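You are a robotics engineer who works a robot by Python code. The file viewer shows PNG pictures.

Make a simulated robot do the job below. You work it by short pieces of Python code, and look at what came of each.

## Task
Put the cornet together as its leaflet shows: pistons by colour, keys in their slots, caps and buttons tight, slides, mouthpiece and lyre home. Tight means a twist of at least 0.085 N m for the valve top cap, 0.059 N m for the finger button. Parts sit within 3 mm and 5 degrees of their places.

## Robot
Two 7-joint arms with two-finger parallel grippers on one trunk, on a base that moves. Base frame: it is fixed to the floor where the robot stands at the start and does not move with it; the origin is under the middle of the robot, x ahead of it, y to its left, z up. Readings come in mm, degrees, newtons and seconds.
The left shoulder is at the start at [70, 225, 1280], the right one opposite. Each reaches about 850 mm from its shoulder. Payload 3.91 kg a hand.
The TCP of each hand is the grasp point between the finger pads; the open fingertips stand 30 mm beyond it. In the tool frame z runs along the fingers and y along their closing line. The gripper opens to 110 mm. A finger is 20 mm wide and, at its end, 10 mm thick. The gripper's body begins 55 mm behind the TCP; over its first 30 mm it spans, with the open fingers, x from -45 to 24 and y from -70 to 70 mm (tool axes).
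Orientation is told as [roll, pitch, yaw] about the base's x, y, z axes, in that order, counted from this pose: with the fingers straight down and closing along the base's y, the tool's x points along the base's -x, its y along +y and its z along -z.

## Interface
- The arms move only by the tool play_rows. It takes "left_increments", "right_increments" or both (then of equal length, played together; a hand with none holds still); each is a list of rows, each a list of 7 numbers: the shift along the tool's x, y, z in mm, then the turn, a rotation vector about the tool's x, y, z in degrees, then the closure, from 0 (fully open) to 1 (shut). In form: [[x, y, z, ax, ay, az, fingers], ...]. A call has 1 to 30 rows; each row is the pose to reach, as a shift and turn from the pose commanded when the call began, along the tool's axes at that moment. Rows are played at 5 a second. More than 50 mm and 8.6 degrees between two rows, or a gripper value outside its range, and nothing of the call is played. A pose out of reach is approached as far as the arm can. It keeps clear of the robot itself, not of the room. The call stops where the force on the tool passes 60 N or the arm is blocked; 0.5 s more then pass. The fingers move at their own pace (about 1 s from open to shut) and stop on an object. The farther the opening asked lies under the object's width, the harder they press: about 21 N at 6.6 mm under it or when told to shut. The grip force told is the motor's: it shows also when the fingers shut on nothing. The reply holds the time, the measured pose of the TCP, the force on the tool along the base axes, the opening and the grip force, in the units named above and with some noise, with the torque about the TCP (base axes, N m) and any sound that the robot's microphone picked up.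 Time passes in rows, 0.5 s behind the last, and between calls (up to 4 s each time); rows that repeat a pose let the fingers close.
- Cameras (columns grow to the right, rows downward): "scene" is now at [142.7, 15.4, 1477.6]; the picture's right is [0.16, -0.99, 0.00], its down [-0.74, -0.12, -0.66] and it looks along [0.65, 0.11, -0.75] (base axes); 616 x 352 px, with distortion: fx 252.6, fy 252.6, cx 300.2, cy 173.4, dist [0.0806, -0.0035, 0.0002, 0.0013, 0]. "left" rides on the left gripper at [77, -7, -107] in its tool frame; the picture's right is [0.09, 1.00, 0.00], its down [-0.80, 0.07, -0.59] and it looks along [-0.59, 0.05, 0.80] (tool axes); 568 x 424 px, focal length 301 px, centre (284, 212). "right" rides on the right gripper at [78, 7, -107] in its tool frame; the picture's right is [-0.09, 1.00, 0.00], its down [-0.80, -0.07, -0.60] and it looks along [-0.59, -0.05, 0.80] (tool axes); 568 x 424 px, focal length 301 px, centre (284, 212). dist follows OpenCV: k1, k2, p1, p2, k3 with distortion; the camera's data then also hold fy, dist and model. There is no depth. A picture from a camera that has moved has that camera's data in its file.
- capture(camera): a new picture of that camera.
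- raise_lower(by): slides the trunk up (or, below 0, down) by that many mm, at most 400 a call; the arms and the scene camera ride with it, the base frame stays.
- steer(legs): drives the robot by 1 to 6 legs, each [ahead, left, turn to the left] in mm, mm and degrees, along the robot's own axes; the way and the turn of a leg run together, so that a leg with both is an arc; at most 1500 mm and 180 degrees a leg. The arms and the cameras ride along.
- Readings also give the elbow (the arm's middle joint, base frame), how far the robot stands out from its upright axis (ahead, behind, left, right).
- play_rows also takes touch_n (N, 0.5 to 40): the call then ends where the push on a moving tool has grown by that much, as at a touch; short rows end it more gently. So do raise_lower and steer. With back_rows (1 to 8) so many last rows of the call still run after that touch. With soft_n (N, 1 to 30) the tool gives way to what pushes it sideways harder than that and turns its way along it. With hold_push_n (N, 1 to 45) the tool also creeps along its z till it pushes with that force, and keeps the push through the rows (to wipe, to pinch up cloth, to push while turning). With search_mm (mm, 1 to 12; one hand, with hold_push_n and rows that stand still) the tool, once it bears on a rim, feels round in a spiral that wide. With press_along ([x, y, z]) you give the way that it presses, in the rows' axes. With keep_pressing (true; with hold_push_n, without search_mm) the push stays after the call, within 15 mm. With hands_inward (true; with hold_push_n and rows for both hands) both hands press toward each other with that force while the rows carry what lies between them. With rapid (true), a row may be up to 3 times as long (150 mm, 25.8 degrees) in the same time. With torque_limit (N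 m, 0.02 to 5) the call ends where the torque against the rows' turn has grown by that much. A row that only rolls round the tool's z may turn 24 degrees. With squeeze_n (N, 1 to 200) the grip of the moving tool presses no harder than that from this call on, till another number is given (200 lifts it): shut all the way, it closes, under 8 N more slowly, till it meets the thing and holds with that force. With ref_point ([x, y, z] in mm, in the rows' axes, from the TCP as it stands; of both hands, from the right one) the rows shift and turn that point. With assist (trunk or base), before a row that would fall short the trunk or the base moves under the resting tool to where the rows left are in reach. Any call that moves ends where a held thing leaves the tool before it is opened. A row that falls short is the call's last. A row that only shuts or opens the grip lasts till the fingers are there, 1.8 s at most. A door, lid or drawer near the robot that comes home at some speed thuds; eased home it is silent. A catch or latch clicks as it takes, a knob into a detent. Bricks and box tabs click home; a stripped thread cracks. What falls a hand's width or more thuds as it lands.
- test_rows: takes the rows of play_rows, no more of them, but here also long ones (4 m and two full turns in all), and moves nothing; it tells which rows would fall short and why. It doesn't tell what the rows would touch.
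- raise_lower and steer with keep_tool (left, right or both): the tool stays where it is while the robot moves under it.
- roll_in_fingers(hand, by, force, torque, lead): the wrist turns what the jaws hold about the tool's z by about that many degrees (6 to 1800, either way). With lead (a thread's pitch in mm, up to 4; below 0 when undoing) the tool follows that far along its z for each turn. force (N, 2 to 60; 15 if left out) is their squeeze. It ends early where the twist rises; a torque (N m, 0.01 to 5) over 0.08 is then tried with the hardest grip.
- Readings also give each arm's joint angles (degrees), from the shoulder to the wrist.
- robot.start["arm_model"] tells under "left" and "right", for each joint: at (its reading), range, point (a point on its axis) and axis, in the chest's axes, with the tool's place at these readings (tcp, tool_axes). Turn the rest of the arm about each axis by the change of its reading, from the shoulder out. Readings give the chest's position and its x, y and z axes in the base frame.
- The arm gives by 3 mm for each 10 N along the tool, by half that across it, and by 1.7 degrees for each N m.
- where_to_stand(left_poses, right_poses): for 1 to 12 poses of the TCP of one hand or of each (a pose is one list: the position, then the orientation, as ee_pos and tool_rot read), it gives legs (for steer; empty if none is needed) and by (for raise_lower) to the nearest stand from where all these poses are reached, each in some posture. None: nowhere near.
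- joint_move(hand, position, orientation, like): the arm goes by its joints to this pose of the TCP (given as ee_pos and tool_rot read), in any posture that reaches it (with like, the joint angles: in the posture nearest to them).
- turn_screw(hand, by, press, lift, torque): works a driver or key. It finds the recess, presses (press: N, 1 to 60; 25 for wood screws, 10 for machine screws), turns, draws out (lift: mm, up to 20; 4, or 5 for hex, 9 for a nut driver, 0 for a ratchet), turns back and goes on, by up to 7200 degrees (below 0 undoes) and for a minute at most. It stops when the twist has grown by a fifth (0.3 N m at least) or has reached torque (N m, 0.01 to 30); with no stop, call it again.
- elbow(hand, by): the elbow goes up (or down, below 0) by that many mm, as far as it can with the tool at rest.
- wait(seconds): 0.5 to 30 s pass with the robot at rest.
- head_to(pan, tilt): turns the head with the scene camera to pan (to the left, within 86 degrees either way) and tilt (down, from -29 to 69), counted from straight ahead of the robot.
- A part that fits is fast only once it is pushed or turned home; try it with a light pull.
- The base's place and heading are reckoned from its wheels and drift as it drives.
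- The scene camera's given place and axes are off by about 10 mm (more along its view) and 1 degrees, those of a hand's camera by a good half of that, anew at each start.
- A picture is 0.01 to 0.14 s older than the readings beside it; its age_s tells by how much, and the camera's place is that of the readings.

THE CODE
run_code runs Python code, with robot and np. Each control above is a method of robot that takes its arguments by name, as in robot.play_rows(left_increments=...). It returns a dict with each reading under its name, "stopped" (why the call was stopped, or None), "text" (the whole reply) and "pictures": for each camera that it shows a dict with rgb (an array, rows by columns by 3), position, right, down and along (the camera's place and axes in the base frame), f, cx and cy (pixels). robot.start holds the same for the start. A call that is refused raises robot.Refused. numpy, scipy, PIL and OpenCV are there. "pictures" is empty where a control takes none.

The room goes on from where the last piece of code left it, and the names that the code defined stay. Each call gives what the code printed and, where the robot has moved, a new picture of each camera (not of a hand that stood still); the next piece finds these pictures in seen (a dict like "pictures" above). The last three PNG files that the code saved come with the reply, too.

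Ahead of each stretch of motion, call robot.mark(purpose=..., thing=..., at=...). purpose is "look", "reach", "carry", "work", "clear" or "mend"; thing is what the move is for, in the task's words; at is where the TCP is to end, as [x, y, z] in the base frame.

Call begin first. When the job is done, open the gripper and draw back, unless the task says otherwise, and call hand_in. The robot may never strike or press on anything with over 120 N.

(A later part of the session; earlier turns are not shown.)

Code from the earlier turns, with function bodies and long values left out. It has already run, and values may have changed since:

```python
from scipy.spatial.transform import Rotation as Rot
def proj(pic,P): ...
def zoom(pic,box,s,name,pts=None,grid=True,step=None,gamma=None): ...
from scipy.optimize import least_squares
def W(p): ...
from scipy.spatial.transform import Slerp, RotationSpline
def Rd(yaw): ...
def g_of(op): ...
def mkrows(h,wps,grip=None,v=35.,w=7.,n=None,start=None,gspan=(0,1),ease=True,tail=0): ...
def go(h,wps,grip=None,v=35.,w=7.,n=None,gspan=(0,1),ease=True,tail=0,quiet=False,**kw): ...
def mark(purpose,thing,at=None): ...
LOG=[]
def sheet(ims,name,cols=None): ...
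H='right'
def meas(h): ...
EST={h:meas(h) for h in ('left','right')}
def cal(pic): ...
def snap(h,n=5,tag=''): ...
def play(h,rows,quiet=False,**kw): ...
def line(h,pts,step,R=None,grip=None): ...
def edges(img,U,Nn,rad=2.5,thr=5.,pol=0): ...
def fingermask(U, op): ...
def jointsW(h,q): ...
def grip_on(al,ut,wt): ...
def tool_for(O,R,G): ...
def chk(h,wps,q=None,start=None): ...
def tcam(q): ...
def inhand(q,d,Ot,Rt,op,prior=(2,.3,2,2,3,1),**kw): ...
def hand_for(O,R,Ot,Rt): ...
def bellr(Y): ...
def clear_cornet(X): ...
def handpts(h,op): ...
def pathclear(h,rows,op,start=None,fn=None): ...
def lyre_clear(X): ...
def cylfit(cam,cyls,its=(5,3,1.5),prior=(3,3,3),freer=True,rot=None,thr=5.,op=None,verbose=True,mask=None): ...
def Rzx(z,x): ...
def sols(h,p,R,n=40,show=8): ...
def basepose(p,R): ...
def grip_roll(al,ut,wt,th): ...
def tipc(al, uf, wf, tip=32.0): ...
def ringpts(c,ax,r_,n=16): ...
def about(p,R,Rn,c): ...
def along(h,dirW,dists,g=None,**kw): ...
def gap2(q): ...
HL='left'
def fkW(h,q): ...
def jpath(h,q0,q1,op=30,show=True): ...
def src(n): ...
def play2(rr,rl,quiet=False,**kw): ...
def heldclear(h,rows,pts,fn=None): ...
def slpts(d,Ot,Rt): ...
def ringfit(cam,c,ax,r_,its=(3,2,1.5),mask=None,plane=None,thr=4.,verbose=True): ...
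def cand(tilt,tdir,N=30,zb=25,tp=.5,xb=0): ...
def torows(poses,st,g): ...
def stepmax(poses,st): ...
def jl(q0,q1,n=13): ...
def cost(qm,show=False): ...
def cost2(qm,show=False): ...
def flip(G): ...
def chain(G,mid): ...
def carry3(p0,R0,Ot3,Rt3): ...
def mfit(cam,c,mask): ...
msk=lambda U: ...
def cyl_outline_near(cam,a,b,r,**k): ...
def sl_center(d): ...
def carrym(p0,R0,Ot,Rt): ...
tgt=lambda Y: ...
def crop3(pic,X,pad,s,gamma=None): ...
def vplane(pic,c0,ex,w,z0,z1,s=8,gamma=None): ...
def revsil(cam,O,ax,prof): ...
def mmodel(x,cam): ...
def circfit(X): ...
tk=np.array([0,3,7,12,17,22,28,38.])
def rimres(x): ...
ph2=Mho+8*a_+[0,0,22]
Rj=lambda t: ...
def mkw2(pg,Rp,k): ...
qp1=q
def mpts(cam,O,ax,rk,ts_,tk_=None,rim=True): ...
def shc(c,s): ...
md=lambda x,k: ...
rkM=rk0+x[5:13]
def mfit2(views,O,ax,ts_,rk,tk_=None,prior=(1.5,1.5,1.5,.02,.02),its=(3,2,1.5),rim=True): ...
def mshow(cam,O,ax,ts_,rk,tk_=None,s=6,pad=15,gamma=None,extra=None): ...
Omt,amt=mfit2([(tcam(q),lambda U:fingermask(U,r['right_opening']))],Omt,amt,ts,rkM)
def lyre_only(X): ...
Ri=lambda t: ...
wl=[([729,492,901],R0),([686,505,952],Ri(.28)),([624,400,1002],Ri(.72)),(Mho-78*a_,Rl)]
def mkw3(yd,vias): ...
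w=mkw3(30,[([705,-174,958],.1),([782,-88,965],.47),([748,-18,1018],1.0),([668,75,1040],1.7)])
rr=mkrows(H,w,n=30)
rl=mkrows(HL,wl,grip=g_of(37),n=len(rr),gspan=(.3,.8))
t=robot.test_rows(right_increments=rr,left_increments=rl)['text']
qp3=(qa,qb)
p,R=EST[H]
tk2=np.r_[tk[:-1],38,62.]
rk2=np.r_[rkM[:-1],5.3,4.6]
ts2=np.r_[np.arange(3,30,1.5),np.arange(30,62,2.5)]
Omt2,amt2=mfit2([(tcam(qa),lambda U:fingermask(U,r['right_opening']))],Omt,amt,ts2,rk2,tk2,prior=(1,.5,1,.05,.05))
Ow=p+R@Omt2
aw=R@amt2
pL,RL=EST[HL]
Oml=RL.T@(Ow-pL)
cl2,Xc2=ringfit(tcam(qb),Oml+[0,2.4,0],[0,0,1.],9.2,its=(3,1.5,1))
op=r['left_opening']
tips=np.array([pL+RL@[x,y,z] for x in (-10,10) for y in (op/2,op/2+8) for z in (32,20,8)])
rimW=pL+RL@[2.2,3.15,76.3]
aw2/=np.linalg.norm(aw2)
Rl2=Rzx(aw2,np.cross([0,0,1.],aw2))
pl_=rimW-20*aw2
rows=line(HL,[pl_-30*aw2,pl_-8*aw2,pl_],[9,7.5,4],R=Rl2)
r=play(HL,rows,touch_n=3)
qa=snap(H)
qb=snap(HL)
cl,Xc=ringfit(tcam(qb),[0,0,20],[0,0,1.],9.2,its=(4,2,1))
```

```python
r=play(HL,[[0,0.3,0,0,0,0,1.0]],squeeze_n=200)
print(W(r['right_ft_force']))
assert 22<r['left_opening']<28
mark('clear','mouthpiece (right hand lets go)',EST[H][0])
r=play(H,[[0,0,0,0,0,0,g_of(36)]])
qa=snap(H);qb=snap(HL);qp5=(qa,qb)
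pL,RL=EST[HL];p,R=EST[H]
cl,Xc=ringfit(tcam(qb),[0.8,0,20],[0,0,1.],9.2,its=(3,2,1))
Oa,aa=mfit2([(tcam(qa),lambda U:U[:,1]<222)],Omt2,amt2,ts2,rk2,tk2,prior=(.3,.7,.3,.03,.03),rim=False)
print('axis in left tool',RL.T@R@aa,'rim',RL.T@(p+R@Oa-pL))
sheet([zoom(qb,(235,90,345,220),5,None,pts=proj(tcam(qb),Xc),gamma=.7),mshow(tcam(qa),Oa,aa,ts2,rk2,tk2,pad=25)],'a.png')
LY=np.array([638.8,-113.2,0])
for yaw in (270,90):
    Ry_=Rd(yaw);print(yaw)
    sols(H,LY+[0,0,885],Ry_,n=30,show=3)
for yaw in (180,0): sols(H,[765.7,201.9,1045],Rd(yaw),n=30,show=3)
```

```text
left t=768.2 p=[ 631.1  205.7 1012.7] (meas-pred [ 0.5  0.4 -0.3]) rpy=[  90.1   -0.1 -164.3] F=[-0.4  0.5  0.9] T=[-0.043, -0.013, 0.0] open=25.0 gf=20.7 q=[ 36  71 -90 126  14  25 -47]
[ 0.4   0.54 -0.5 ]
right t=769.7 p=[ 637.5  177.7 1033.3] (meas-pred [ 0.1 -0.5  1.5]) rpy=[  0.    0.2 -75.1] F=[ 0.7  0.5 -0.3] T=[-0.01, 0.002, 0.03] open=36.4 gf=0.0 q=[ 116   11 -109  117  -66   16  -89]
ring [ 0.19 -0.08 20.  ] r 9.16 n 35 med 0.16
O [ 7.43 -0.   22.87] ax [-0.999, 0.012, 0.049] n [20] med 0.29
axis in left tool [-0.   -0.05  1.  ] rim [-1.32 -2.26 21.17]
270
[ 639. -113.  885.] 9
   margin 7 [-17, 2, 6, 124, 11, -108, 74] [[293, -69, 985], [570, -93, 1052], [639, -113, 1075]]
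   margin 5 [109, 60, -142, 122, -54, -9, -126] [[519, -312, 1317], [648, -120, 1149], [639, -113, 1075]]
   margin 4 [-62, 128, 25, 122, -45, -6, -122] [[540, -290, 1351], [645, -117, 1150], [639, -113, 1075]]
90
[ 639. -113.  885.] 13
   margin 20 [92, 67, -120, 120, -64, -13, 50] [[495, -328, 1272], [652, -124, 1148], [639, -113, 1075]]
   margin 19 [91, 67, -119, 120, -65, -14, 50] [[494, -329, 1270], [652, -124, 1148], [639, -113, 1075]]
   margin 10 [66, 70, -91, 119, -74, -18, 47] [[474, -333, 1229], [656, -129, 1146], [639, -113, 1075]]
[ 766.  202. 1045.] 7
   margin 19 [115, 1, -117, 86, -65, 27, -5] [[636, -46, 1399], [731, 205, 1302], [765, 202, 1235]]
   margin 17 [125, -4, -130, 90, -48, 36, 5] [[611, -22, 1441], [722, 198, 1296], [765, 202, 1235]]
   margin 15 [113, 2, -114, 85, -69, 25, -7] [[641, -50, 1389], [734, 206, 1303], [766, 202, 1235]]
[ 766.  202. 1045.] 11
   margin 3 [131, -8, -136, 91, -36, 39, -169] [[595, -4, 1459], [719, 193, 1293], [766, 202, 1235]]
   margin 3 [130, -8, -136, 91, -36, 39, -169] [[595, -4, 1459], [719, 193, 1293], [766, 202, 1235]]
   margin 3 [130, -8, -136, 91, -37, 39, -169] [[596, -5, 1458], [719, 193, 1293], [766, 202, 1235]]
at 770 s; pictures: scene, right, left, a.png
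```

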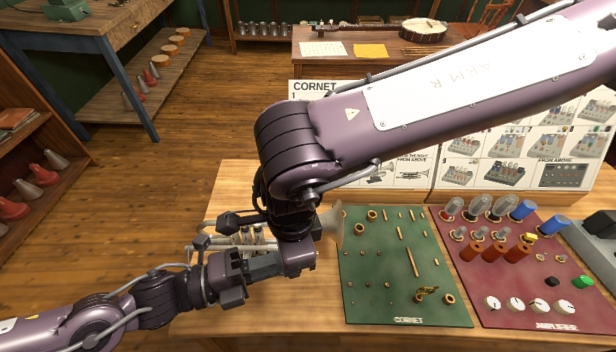

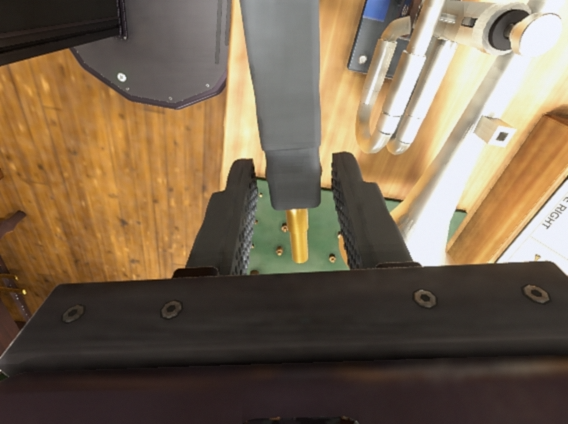

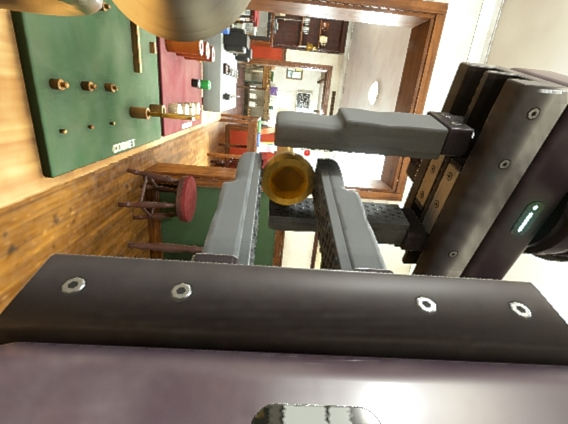

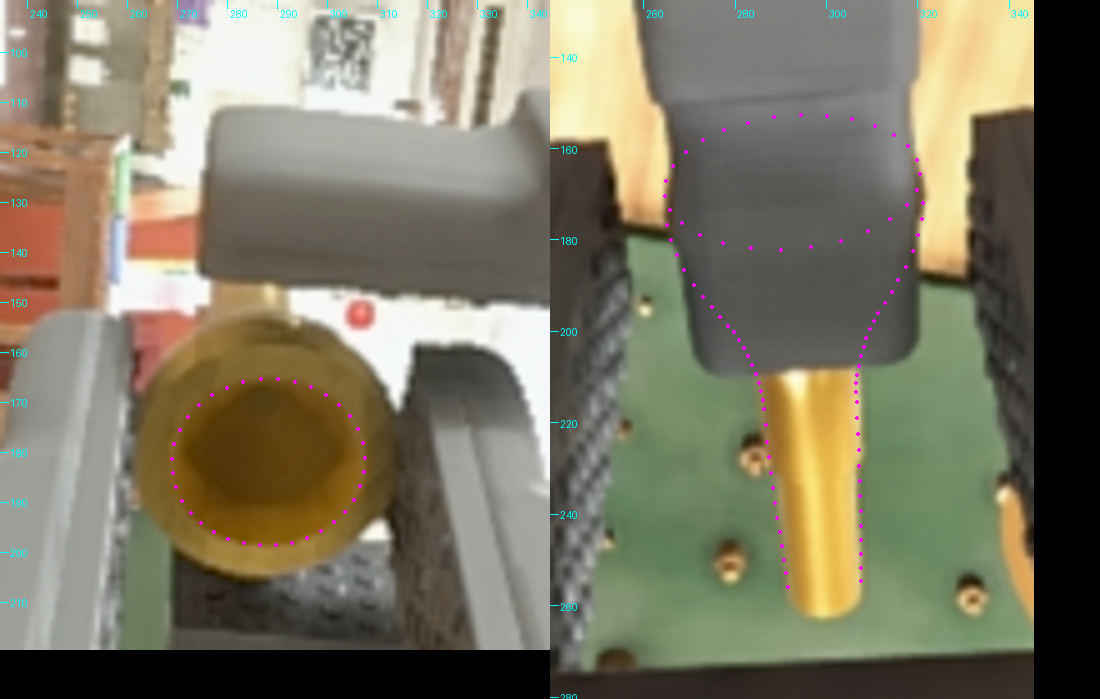

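```python
Rmi=Rzx([0,-1.,0],[1.,0,0]);REC=np.array([705.6,411.2,923.1])
ppre=REC+[0,83+22,0]
p0,R0=EST[HL];sl=Slerp([0,1],Rot.from_matrix([R0,Rmi]));Ri=lambda t: sl(t).as_matrix()
wl=[(p0-70*R0[:,2],R0),([625,410,1000],Ri(.4)),([672,535,955],Ri(.9)),([702,540,928],Rmi),(ppre,Rmi)]
rl=mkrows(HL,wl,v=30);print(len(rl));pathclear(HL,rl,25)
mpl=np.array([0.2,0,20])+np.outer(np.linspace(0,63,8),[0,0,1.]);heldclear(HL,rl,mpl)
p0,R0=EST[H];Rly=Rd(270);phl=np.array([638.8,-121.2,940])
sl=Slerp([0,1],Rot.from_matrix([R0,Rly]));Ri=lambda t: sl(t).as_matrix()
wr=[(p0+[0,0,6]+12*aw2,R0),([638,50,1020],Ri(.4)),([639,-90,975],Ri(.95)),(phl,Rly)]
rr=mkrows(H,wr,grip=g_of(22),gspan=(.4,.9),n=len(rl));print(len(rr));pathclear(H,rr,36);pathclear(H,rr,22,fn=lyre_only)
print(robot.test_rows(right_increments=rr,left_increments=rl)['text'])
chk(HL,wl+[(REC+[0,60,0],Rmi)]);chk(H,wr+[(phl-[0,0,56],Rly)])
```

```text
18
{'body': (56.1, 17), 'motor': (83.1, 17), 'cam': (31.2, 0), 'wrist': (65.3, 17), 'fing': (69.2, 10)}
[103.6, 105.9, 105.5, 102.4, 96.0, 90.3, 88.6, 86.3, 84.7, 90.2, 81.3, 70.1, 62.3, 56.9, 46.6, 43.7, 28.4, 22.0]
18
{'body': (98.4, 8), 'motor': (118.8, 5), 'cam': (129.1, 17), 'wrist': (153.3, 8), 'fing': (58.1, 6)}
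{'body': (95.0, 17), 'motor': (100.3, 17), 'cam': (140.9, 17), 'wrist': (151.2, 17), 'fing': (12.1, 17)}
every row is in reach
[ 612.  273. 1013.] [  90.   -0. -164.] q [ 34.  83. -91. 126.  17.  37. -46.] err 0.1 worst 0.1
       [[394, 686, 1230], [514, 505, 1045], [561, 456, 1012]]
[ 625  410 1000] [  90.   -0. -171.] q [ 36.  91. -89. 109.  18.  65. -37.] err 0.0 worst 0.0
       [[372, 691, 1264], [535, 620, 1041], [594, 597, 1000]]
[672 535 955] [  90.   -0. -178.] q [ 31.  76. -79.  72.  23.  94. -25.] err 0.0 worst 0.1
       [[413, 677, 1200], [599, 718, 987], [667, 725, 955]]
[702 540 928] [ 90.   0. 180.] q [ 36.  66. -82.  58.  22.  99. -25.] err 0.2 worst 0.2
       [[446, 657, 1165], [635, 718, 960], [702, 730, 928]]
[706. 516. 923.] [ 90.   0. 180.] q [ 37.  65. -85.  61.  23.  95. -25.] err 0.0 worst 0.0
       [[450, 655, 1165], [638, 699, 954], [706, 706, 923]]
[706. 471. 923.] [ 90.   0. 180.] q [ 42.  66. -93.  69.  27.  87. -24.] err 0.1 worst 0.1
       [[455, 657, 1174], [637, 665, 953], [706, 661, 923]]
[ 641.  166. 1039.] [  0.   0. -75.] q [ 117.   12. -110.  117.  -66.   17.  -91.] err 0.0 worst 0.1
       [[630, -106, 1405], [619, 160, 1301], [641, 166, 1229]]
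[ 638   50 1020] [  0.   0. -81.] q [ 119.   34. -119.  130.  -66.   11.  -97.] err 0.0 worst 0.0
       [[592, -213, 1393], [624, 49, 1284], [638, 50, 1210]]
[639 -90 975] [  0.   0. -89.] q [ 121.   62. -135.  130.  -68.    0. -118.] err 0.0 worst 0.0
       [[501, -316, 1347], [639, -90, 1240], [639, -90, 1165]]
[ 639. -121.  940.] [  0.   0. -90.] q [ 118.   66. -140.  127.  -65.   -4. -125.] err 0.1 worst 0.1
       [[486, -328, 1328], [643, -124, 1205], [639, -121, 1130]]
[ 639. -121.  884.] [  0.   0. -90.] q [ 109.   62. -142.  121.  -55.   -9. -128.] err 0.1 worst 0.1
       [[511, -317, 1313], [648, -129, 1148], [639, -121, 1074]]
at 770 s; pictures: scene
```

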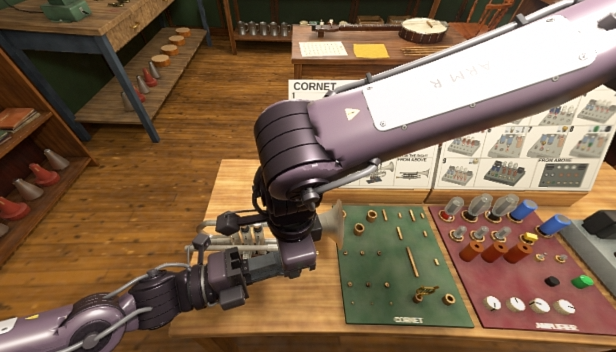

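```python
mark('carry','mouthpiece',ppre)
r=play2(rr,rl)
qa=snap(H);qb=snap(HL);qp6=(qa,qb);qly1=qa
cl,Xc=ringfit(tcam(qb),[0.2,0,20],[0,0,1.],9.2,its=(3,2,1))
cam=cal(qb);pL,RL=EST[HL]
cr2,Xr=ringfit(cam,REC,[0,1,0],6.66,its=(4,2,1))
X=mpts(tcam(qb),cl,[0,0,1.],rk2,ts2,tk2)[0]
sheet([zoom(qb,(245,70,335,215),6,None,pts=np.vstack([proj(tcam(qb),X),proj(cam,Xr)])),zoom(qb,(255,70,325,160),9.6,None)],'a.png')
```

```text
right t=773.7 p=[ 639.  -121.9  940. ] (meas-pred [ 0.4 -1.2  0.1]) rpy=[  0.   0. -90.] F=[-0.2  0.2  0.8] T=[0.016, -0.023, 0.01] open=22.3 gf=0.1 q=[ 112   71 -131  127  -70   -6 -127]
left t=773.7 p=[705.8 516.6 923.6] (meas-pred [0.3 0.7 0.9]) rpy=[  90.   -0. -180.] F=[ 1.4 -0.3  0.2] T=[0.005, 0.03, 0.01] open=25.0 gf=21.4 q=[ 35  66 -83  61  33  95 -16]
ring [-0.12  0.19 20.  ] r 8.94 n 33 med 0.37
ring [705.29 411.2  923.87] r 6.34 n 28 med 0.29
at 774 s; pictures: scene, right, left, a.png
```

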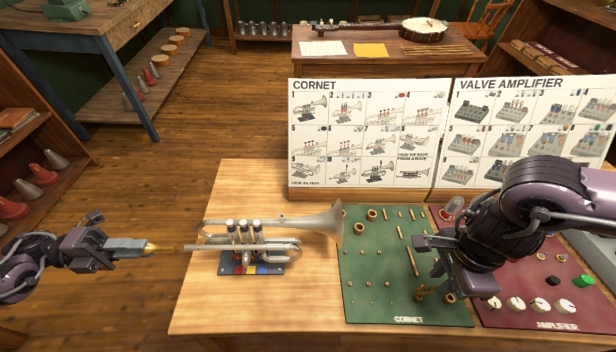

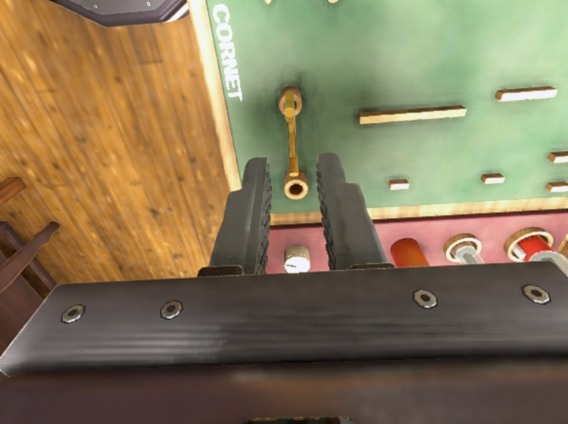

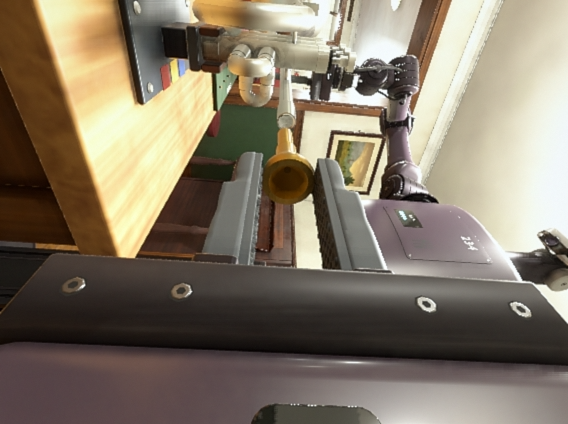

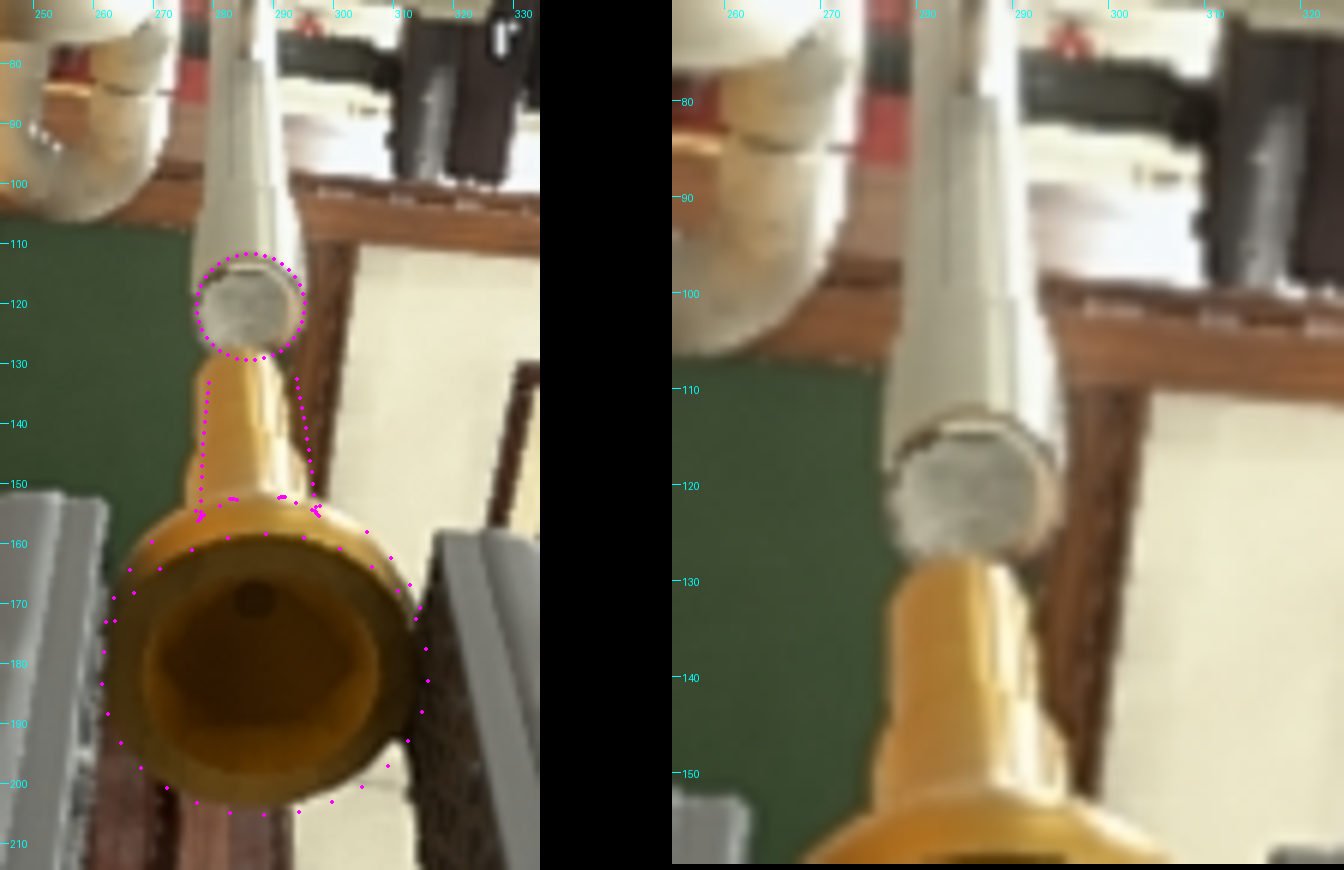

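```python
tk3=np.array([0,3,7,12,17,22,28,38,39,63.]);rk3=np.r_[rkM[:7],5.35,4.9,4.55];ts3=np.arange(42,61,1.5)
def shankfit(cam,O,ax,L=62.9,prior=(.3,.3,.3,.03,.03,.15),mask=None):
    O=np.array(O,float);ax=np.array(ax,float);x=np.zeros(6)
    def md(x):
        a=ax+[x[3],x[4],0];a=a/np.linalg.norm(a);o=O+x[:3]
        X,N=mpts(cam,o,a,rk3+x[5]*(tk3>38.5),ts3,tk3,rim=False)
        e1=np.cross([0,1.,0],a);e1/=np.linalg.norm(e1);e2=np.cross(a,e1);th=np.radians(np.linspace(-45,45,7));D=np.cos(th)[:,None]*e1+np.sin(th)[:,None]*e2
        th=np.linspace(0,2*np.pi,24,endpoint=False);D2=np.cos(th)[:,None]*e1+np.sin(th)[:,None]*e2
        return np.vstack([X,o+a*L+(rk3[-1]+x[5])*D,o+9.15*D2]),np.vstack([N,D,D2]),o,a
    for rad in (3,2,1.2):
        X,N=md(x)[:2];U=proj(cam,X);Nn=proj(cam,X+.1*N)-U;Nn/=np.linalg.norm(Nn,axis=1)[:,None]+1e-9
        Ue,ok=edges(np.sqrt(cam['rgb'].astype(float)*255),U,Nn,rad,4.)
        if mask is not None: ok&=~mask(U)
        so=least_squares(lambda x:np.r_[(((proj(cam,md(x)[0])-Ue)*Nn).sum(1)/.4)[ok],2*x/np.array(prior)],x,loss='cauchy',f_scale=1.5);x=so.x
    X,N,o,a=md(x);print('rim',o.round(2),'ax',a.round(3).tolist(),'tip',(o+a*L).round(2),'dr %.2f'%x[5],'n',ok.sum(),'med %.2f'%(np.median(np.abs(so.fun))*.4))
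    return o,a,X
oM,aM,X=shankfit(tcam(qb),[0.2,-.1,20],[0,-.02,1.])
cr3,Xr=ringfit(cam,cr2,[0,1,0],4.85,its=(1.2,1))
zoom(qb,(262,105,312,205),9,'a.png',pts=np.vstack([proj(tcam(qb),X),proj(cam,Xr)]))
print(pL+RL@(oM+62.9*aM),RL@aM)
```

```text
rim [ 0.17  0.02 20.03] ax [-0.026, -0.018, 1.0] tip [-1.45 -1.11 82.9 ] dr 0.18 n 54 med 0.18
ring [704.6 411.2 923.2] r 5.17 n 29 med 0.14
[704.36 433.69 922.43] [-0.03 -1.   -0.02]
at 774 s; pictures: a.png
```

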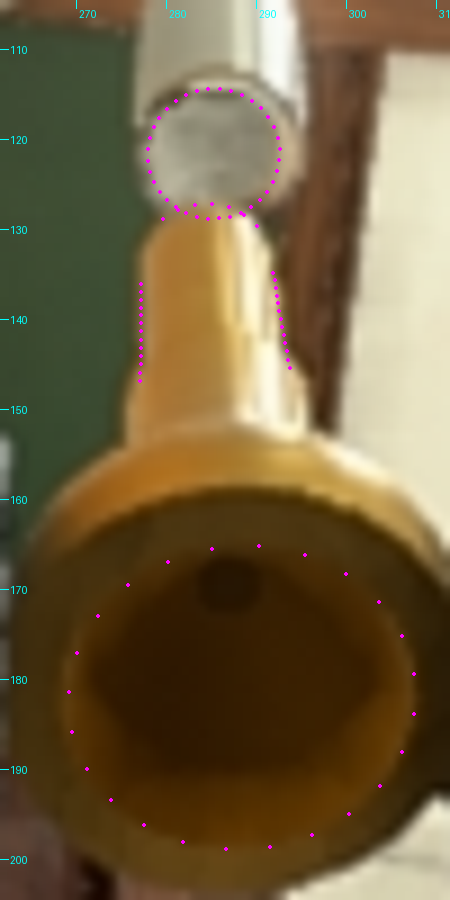

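```python
c=tcam(qp3[0])
e1=np.array([0,0,-1.])
for L in (58,60,62,64):
    print(L,[proj(c,Omt2+amt2*L+r_*e1).round(1).tolist() for r_ in (4.7,4.0)])
c2=tcam(qb)
for L in (58,60,62,64):
    print(L,[proj(c2,np.array([.2+r_,-1.1,20+L])).round(1).tolist() for r_ in (4.7,4.0)])
sheet([zoom(qp3[0],(282,235,314,272),16,None),zoom(qb,(270,118,300,155),16,None)],'a.png')
```

```text
58 [[299.9, 261.1], [299.9, 260.2]]
60 [[300.1, 263.6], [300.1, 262.7]]
62 [[300.3, 266.0], [300.3, 265.1]]
64 [[300.5, 268.3], [300.5, 267.4]]
58 [[285.4, 127.6], [285.3, 128.7]]
60 [[285.4, 126.4], [285.3, 127.5]]
62 [[285.3, 125.3], [285.2, 126.3]]
64 [[285.3, 124.1], [285.2, 125.2]]
at 774 s; pictures: a.png
```

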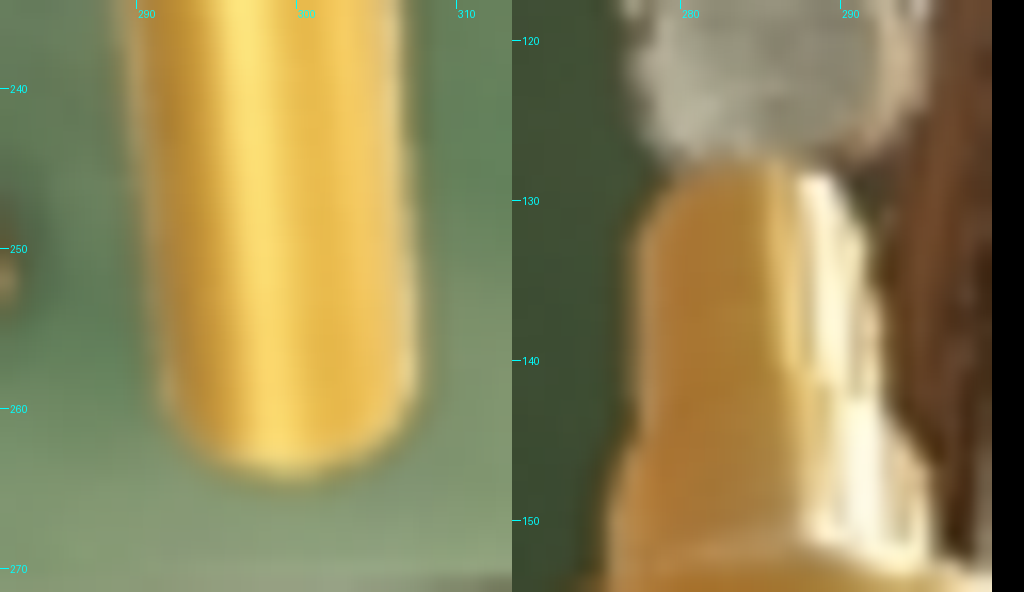

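```python
aM=np.array([-.011,-.018,1.]);aM/=np.linalg.norm(aM);LM_=60.7;oM=np.array([.17,.02,20.]);tipt=oM+LM_*aM
def rot_to(a,b):
    v=np.cross(a,b);return Rot.from_rotvec(v/np.linalg.norm(v)*np.arcsin(np.linalg.norm(v))).as_matrix()
Rm2=Rmi@rot_to(aM,np.array([0,0,1.]));print(Rm2@aM)
mp_=lambda tip:(np.array(tip,float)-Rm2@tipt,Rm2)
mark('work','mouthpiece (push home)',mp_([705.1,388,923.4])[0])
r=go(HL,[mp_([705.1,414.7,923.4])],v=7,touch_n=3)
qb=snap(HL);qp7=qb;cam=cal(qb);pL,RL=EST[HL]
cr2,Xr=ringfit(cam,[705.1,411.2,923.4],[0,1,0],6.6,its=(2.5,1.5,1),mask=lambda U:U[:,1]>133)
print(pL+RL@tipt)
Xt=tipt+4.7*np.array([[np.cos(t),np.sin(t),0] for t in np.arange(0,6.28,.5)])
sheet([zoom(qb,(268,108,304,152),14,None,pts=np.vstack([proj(cam,Xr),proj(tcam(qb),Xt)])),zoom(qb,(268,108,304,152),14,None,gamma=1.4)],'a.png')
```

```text
[ 0. -1.  0.]
left t=775.2 p=[704.6 495.5 923. ] (meas-pred [-0.2  0.3 -0.2]) rpy=[  91.    -0.1 -179.4] F=[ 0.5  0.2 -0.1] T=[0.059, -0.01, 0.0] open=25.0 gf=21.0 q=[ 35  66 -85  65  35  92 -16]
ring [705.72 411.2  924.82] r 6.34 n 17 med 0.10
[705.05 414.78 923.3 ]
at 775 s; pictures: scene, left, a.png
```

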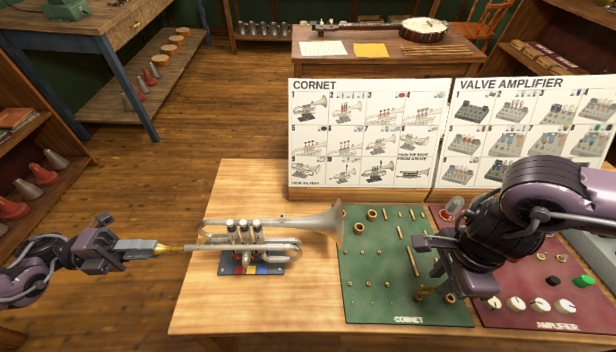

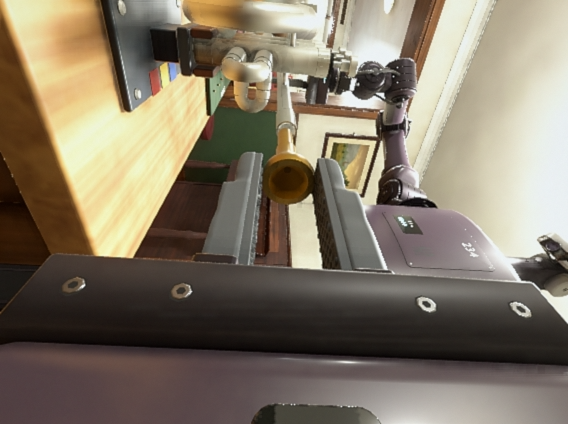

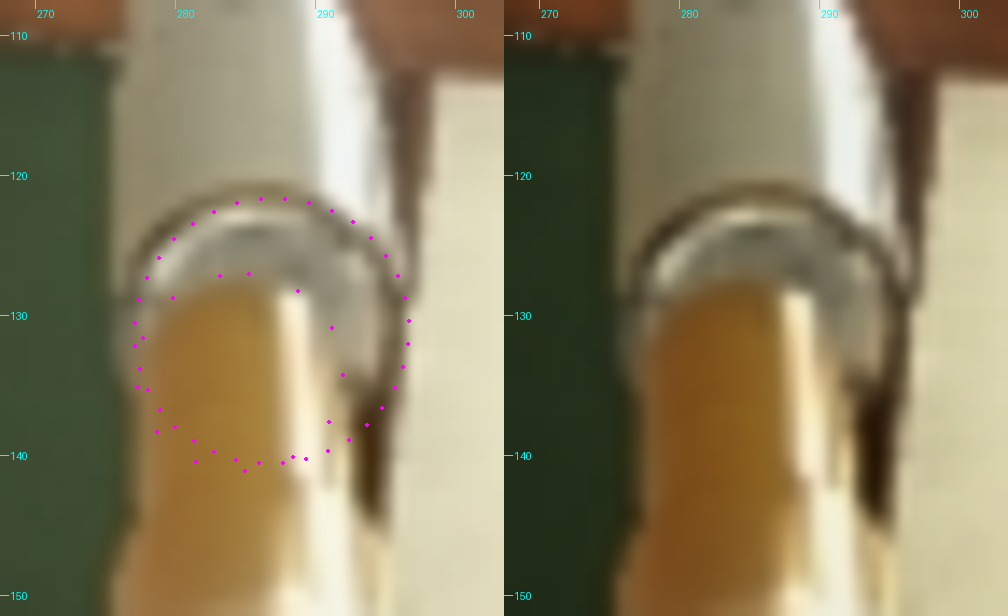

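```python
p0,R0=EST[HL]
c=np.array([.8,0,1.0])
pts=[p0+c+[0,-s,0] for s in (0.5,2,3.5,5,6.5,8,10,12)]
rows=[[float(v) for v in R0.T@(p-p0)]+[0,0,0,1.0] for p in pts]
r=play(HL,rows,touch_n=3)
qb=snap(HL);qp8=qb
zoom(qb,(262,108,312,168),12,'a.png')
```

```text
left t=777.1 p=[705.2 483.4 923.8] (meas-pred [-0.9 -0.2 -0.5]) rpy=[  91.    -0.1 -179.4] F=[ 0.3 -0.7 -0.2] T=[0.039, -0.007, -0.02] open=25.0 gf=21.0 q=[ 37  66 -88  67  36  89 -15]
at 777 s; pictures: scene, left, a.png
```

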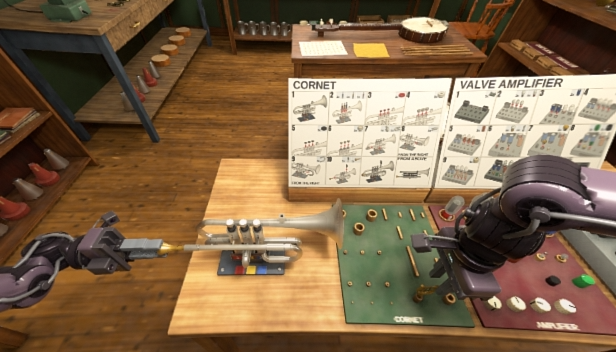

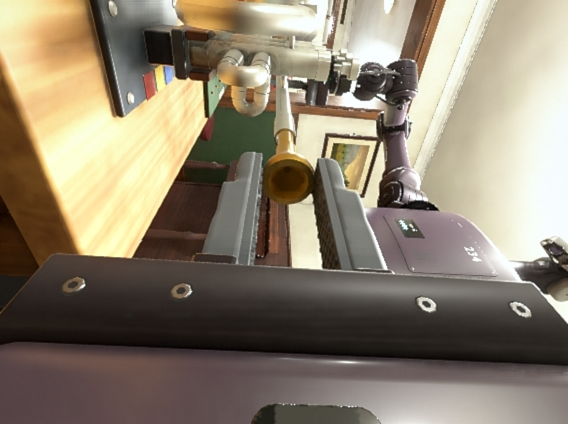

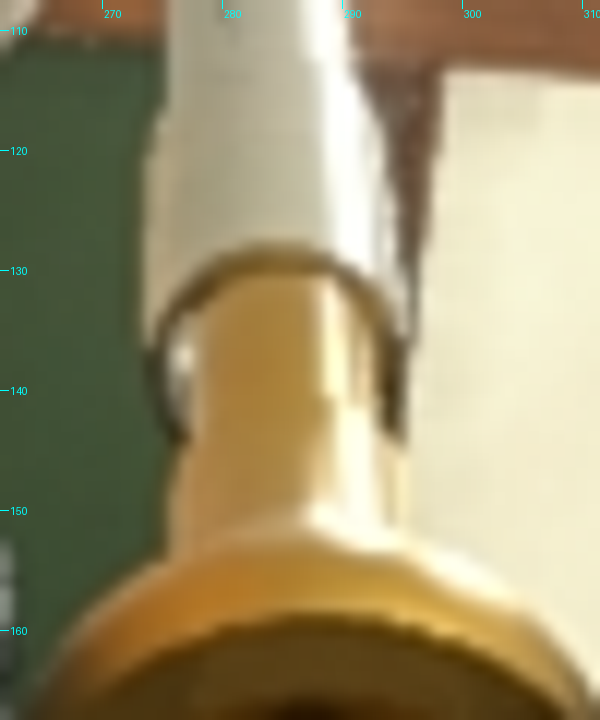

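```python
p0,R0=EST[HL]
c=np.array([0,0,-.4])
pts=[p0+c+[0,-s,0] for s in (2,4.5,7,9,11,12.5,14,15.5,17,18.5,20,21.5,23)]
rows=[[float(v) for v in R0.T@(p-p0)]+[0,0,0,1.0] for p in pts]
r=play(HL,rows,touch_n=7)
qb=snap(HL);qp9=qb
cl,Xc=ringfit(tcam(qb),[0.2,0,20],[0,0,1.],9.2,its=(3,2,1))
zoom(qb,(255,108,320,210),9,'a.png')
```

```text
left t=779.9 p=[705.7 469.9 923.7] (meas-pred [0.5 9.5 0.2]) rpy=[  90.9   -0.2 -179.4] F=[-0.4  2.  -0.5] T=[-0.002, -0.01, -0.03] open=25.0 gf=20.7 q=[ 40  66 -92  69  37  87 -15]
    stopped in row 11 (left hand): the force on the tool changed by as much as was asked; the commanded pose now lies on the row's line, as far along as the tool got
   STOPPED: stopped in row 11 (left hand): the force on the tool changed by as much as was asked; the commanded pose now lies on the row's line, as far along as the tool got
ring [ 0.03  0.18 20.  ] r 9.00 n 30 med 0.34
at 780 s; pictures: scene, left, a.png
```

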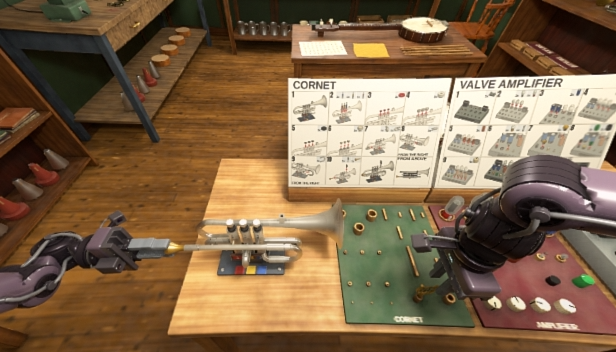

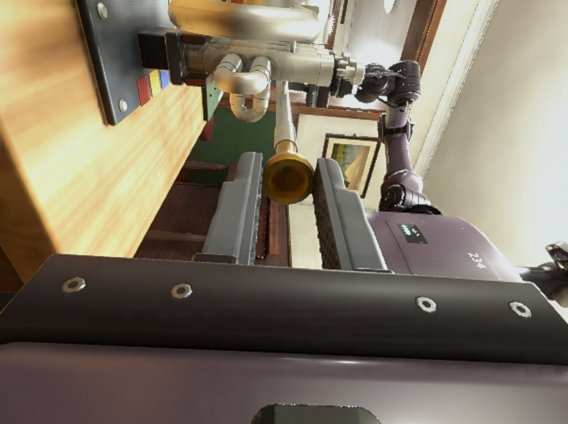

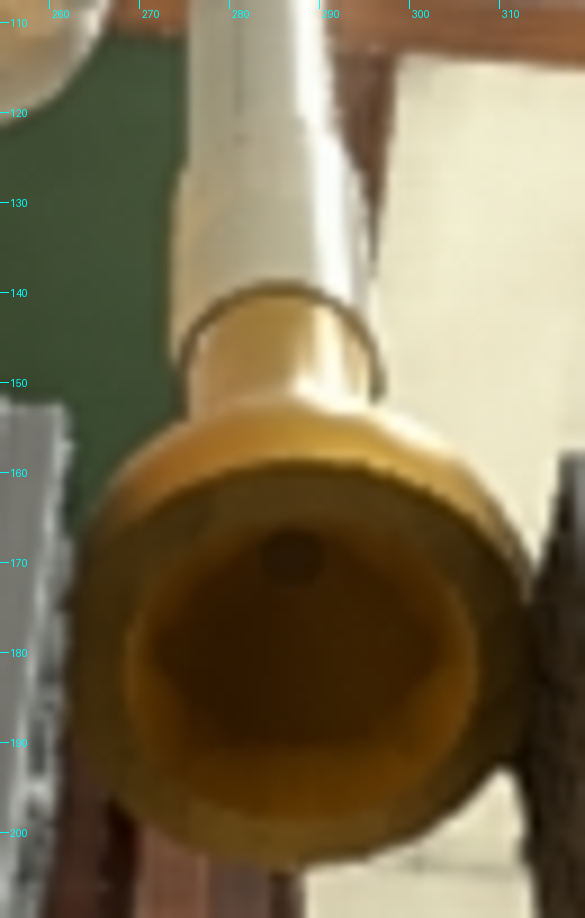

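```python
r=play(HL,[[0,0,0,0,0,0,1.0]]*7,hold_push_n=14)
qb=snap(HL);qp10=qb
a=zoom(qb,(255,108,320,210),7,None)
b=zoom(qp1,(265,28,355,68),12,None,grid=True)
c=zoom(LOG[5],(232,140,275,218),12,None,grid=True).rotate(90,expand=True)
a.save('a.png');sheet([b,c],'b.png',cols=1)
```

```text
left t=781.4 p=[706.1 469.2 923.5] (meas-pred [ 0.4 -0.7 -0.2]) rpy=[  90.8   -0.2 -179.3] F=[ 0.4 13.6  0.4] T=[-0.006, 0.021, 0.01] open=25.0 gf=20.9 q=[ 41  66 -94  70  37  86 -16]
at 781 s; pictures: scene, a.png, b.png
```

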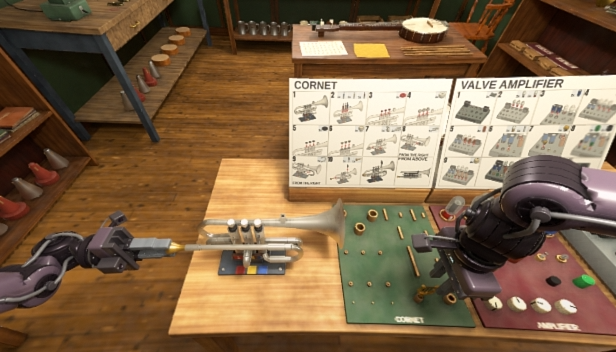

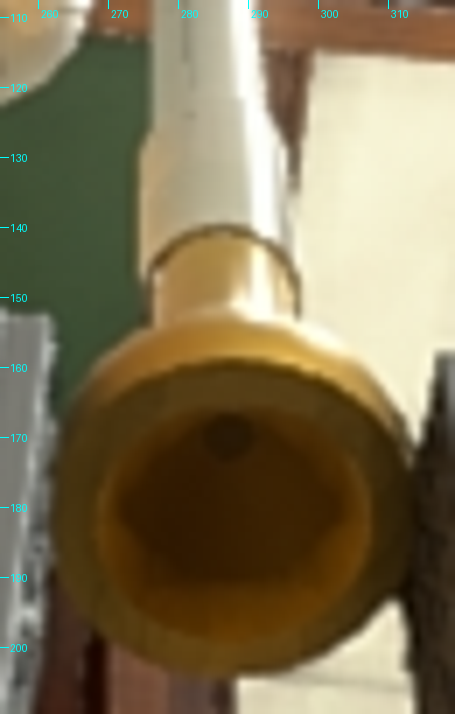

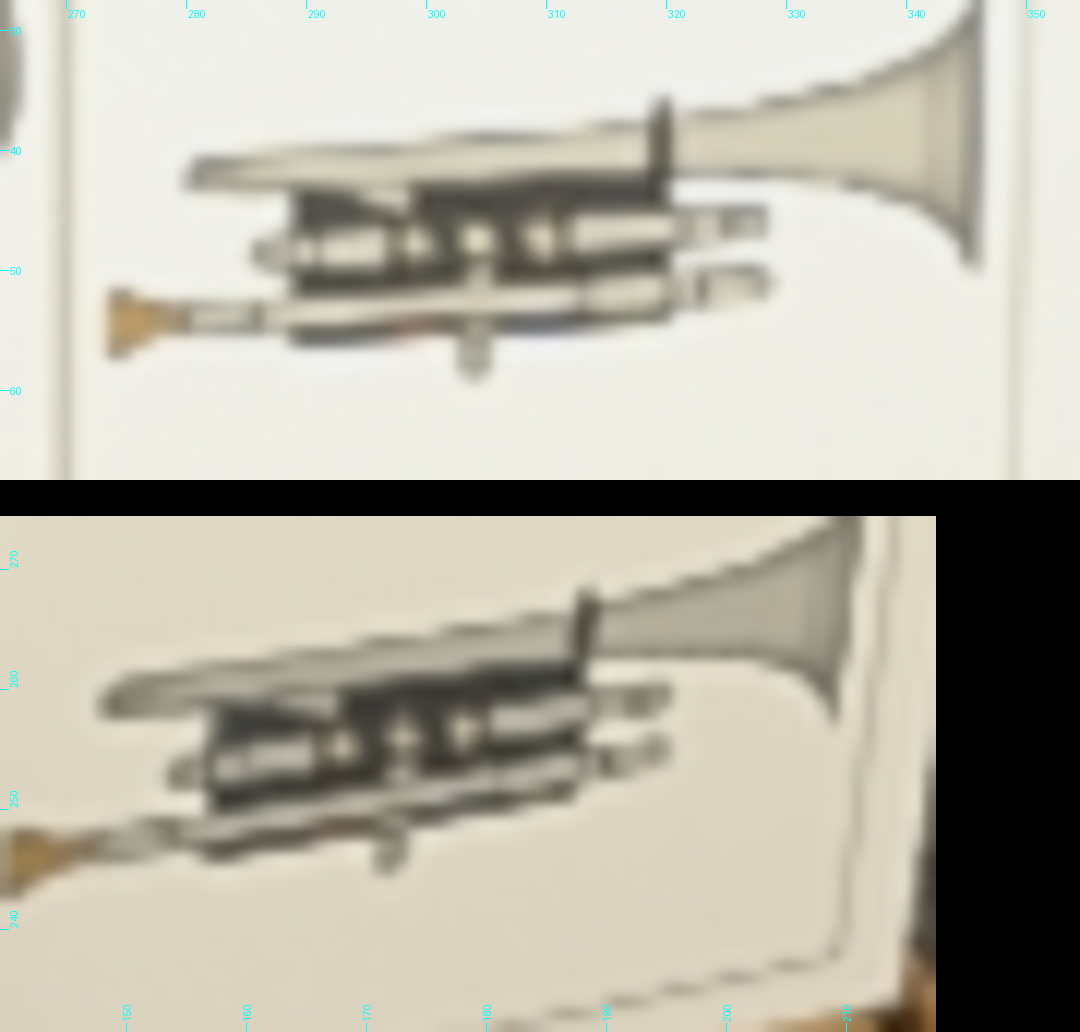

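```python
r=play(HL,[[0,0,-s,0,0,0,1.0] for s in (3,6,8.5,10,10,10,10)])
print(W(r.get('left_mean force')))
qb=snap(HL);qp11=qb
sheet([zoom(qp10,(262,125,312,170),12,None),zoom(qb,(262,125,312,170),12,None)],'a.png')
```

```text
left t=782.9 p=[706.3 470.7 922.9] (meas-pred [ 0.3 -8.6 -0.5]) rpy=[  90.8   -0.2 -179.3] F=[-0.8  0.5 -0.2] T=[0.056, 0.031, 0.0] open=25.0 gf=21.0 q=[ 40  66 -92  69  36  87 -15]
[ 0.   -0.27  0.3 ]
at 783 s; pictures: scene, a.png
```

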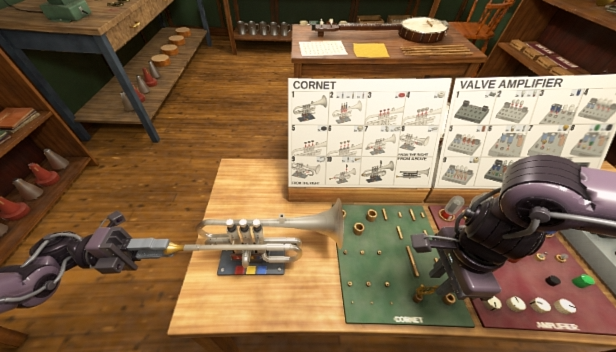

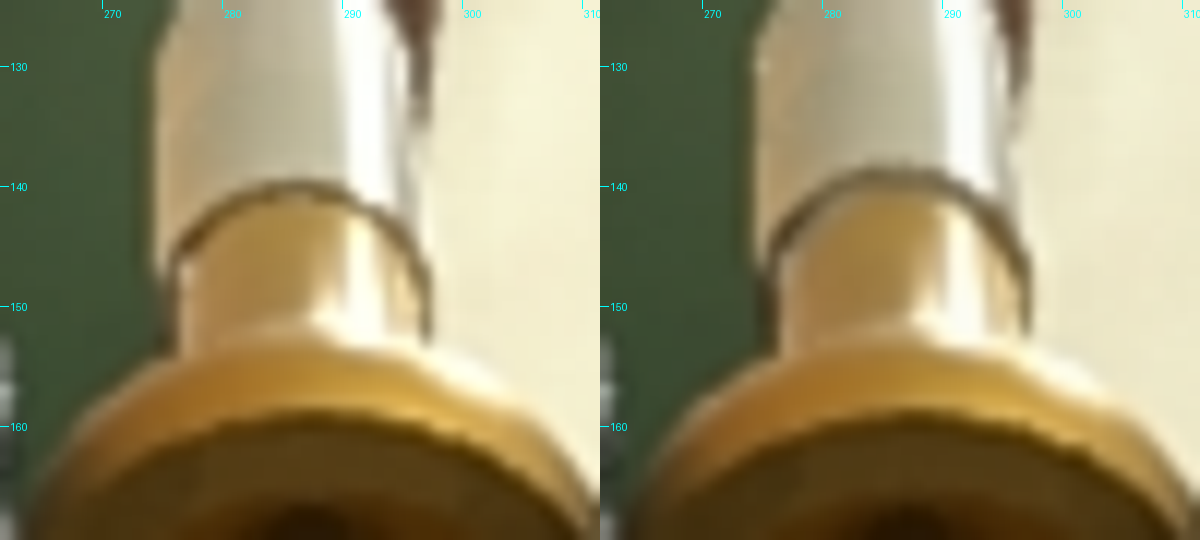

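```python
r=play(HL,[[0,0,s,0,0,0,1.0] for s in (2,4.5,7,7,7,7)])
print(W(r.get('left_mean force')))
qb=snap(HL);qp12=qb
assert W(r['left_mean force'])[1]>3
EST[HL]=meas(HL)
p0,R0=EST[HL]
mark('clear','mouthpiece',p0+[0,45,0])
g=g_of(38)
r=play(HL,[[0,0,-3,0,0,0,1.0],[0,0,-3,0,0,0,g]])
assert r['left_opening']>35
EST[HL]=meas(HL)
r=play(HL,[[0,0,-s,0,0,0,g] for s in (5,15,28,40,46)])
qb=snap(HL);qp13=qb;cam=cal(qb)
cr2,Xr=ringfit(cam,[705.4,449.3,922.5],[0,1,0],9.2,its=(3,2,1))
sheet([zoom(qp12,(262,125,312,170),12,None),zoom(qb,(255,90,320,165),9,None,pts=proj(cam,Xr))],'a.png')
```

```text
left t=784.2 p=[705.5 468.8 923. ] (meas-pred [-0.8  5.1  0.1]) rpy=[  90.8   -0.  -179.1] F=[1.6 7.2 0.6] T=[-0.03, 0.005, 0.05] open=25.0 gf=20.8 q=[ 41  66 -93  70  37  86 -16]
[-0.05  7.04  0.38]
left t=785.3 p=[704.8 466.4 923. ] (meas-pred [-0.7 -5.4  0. ]) rpy=[  90.9   -0.1 -179.2] F=[ 0.   0.2 -0.6] T=[0.013, 0.018, 0.01] open=38.2 gf=0.0 q=[ 40  66 -93  70  37  86 -16]
left t=786.6 p=[704.3 512.4 922.5] (meas-pred [ 0.8 -0.3  1. ]) rpy=[  90.9   -0.1 -179.2] F=[ 1.8  0.4 -0.3] T=[0.013, 0.018, 0.02] open=38.2 gf=0.1 q=[ 33  66 -81  62  33  95 -16]
ring [705.02 449.3  922.  ] r 9.14 n 36 med 0.08
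at 787 s; pictures: scene, left, a.png
```

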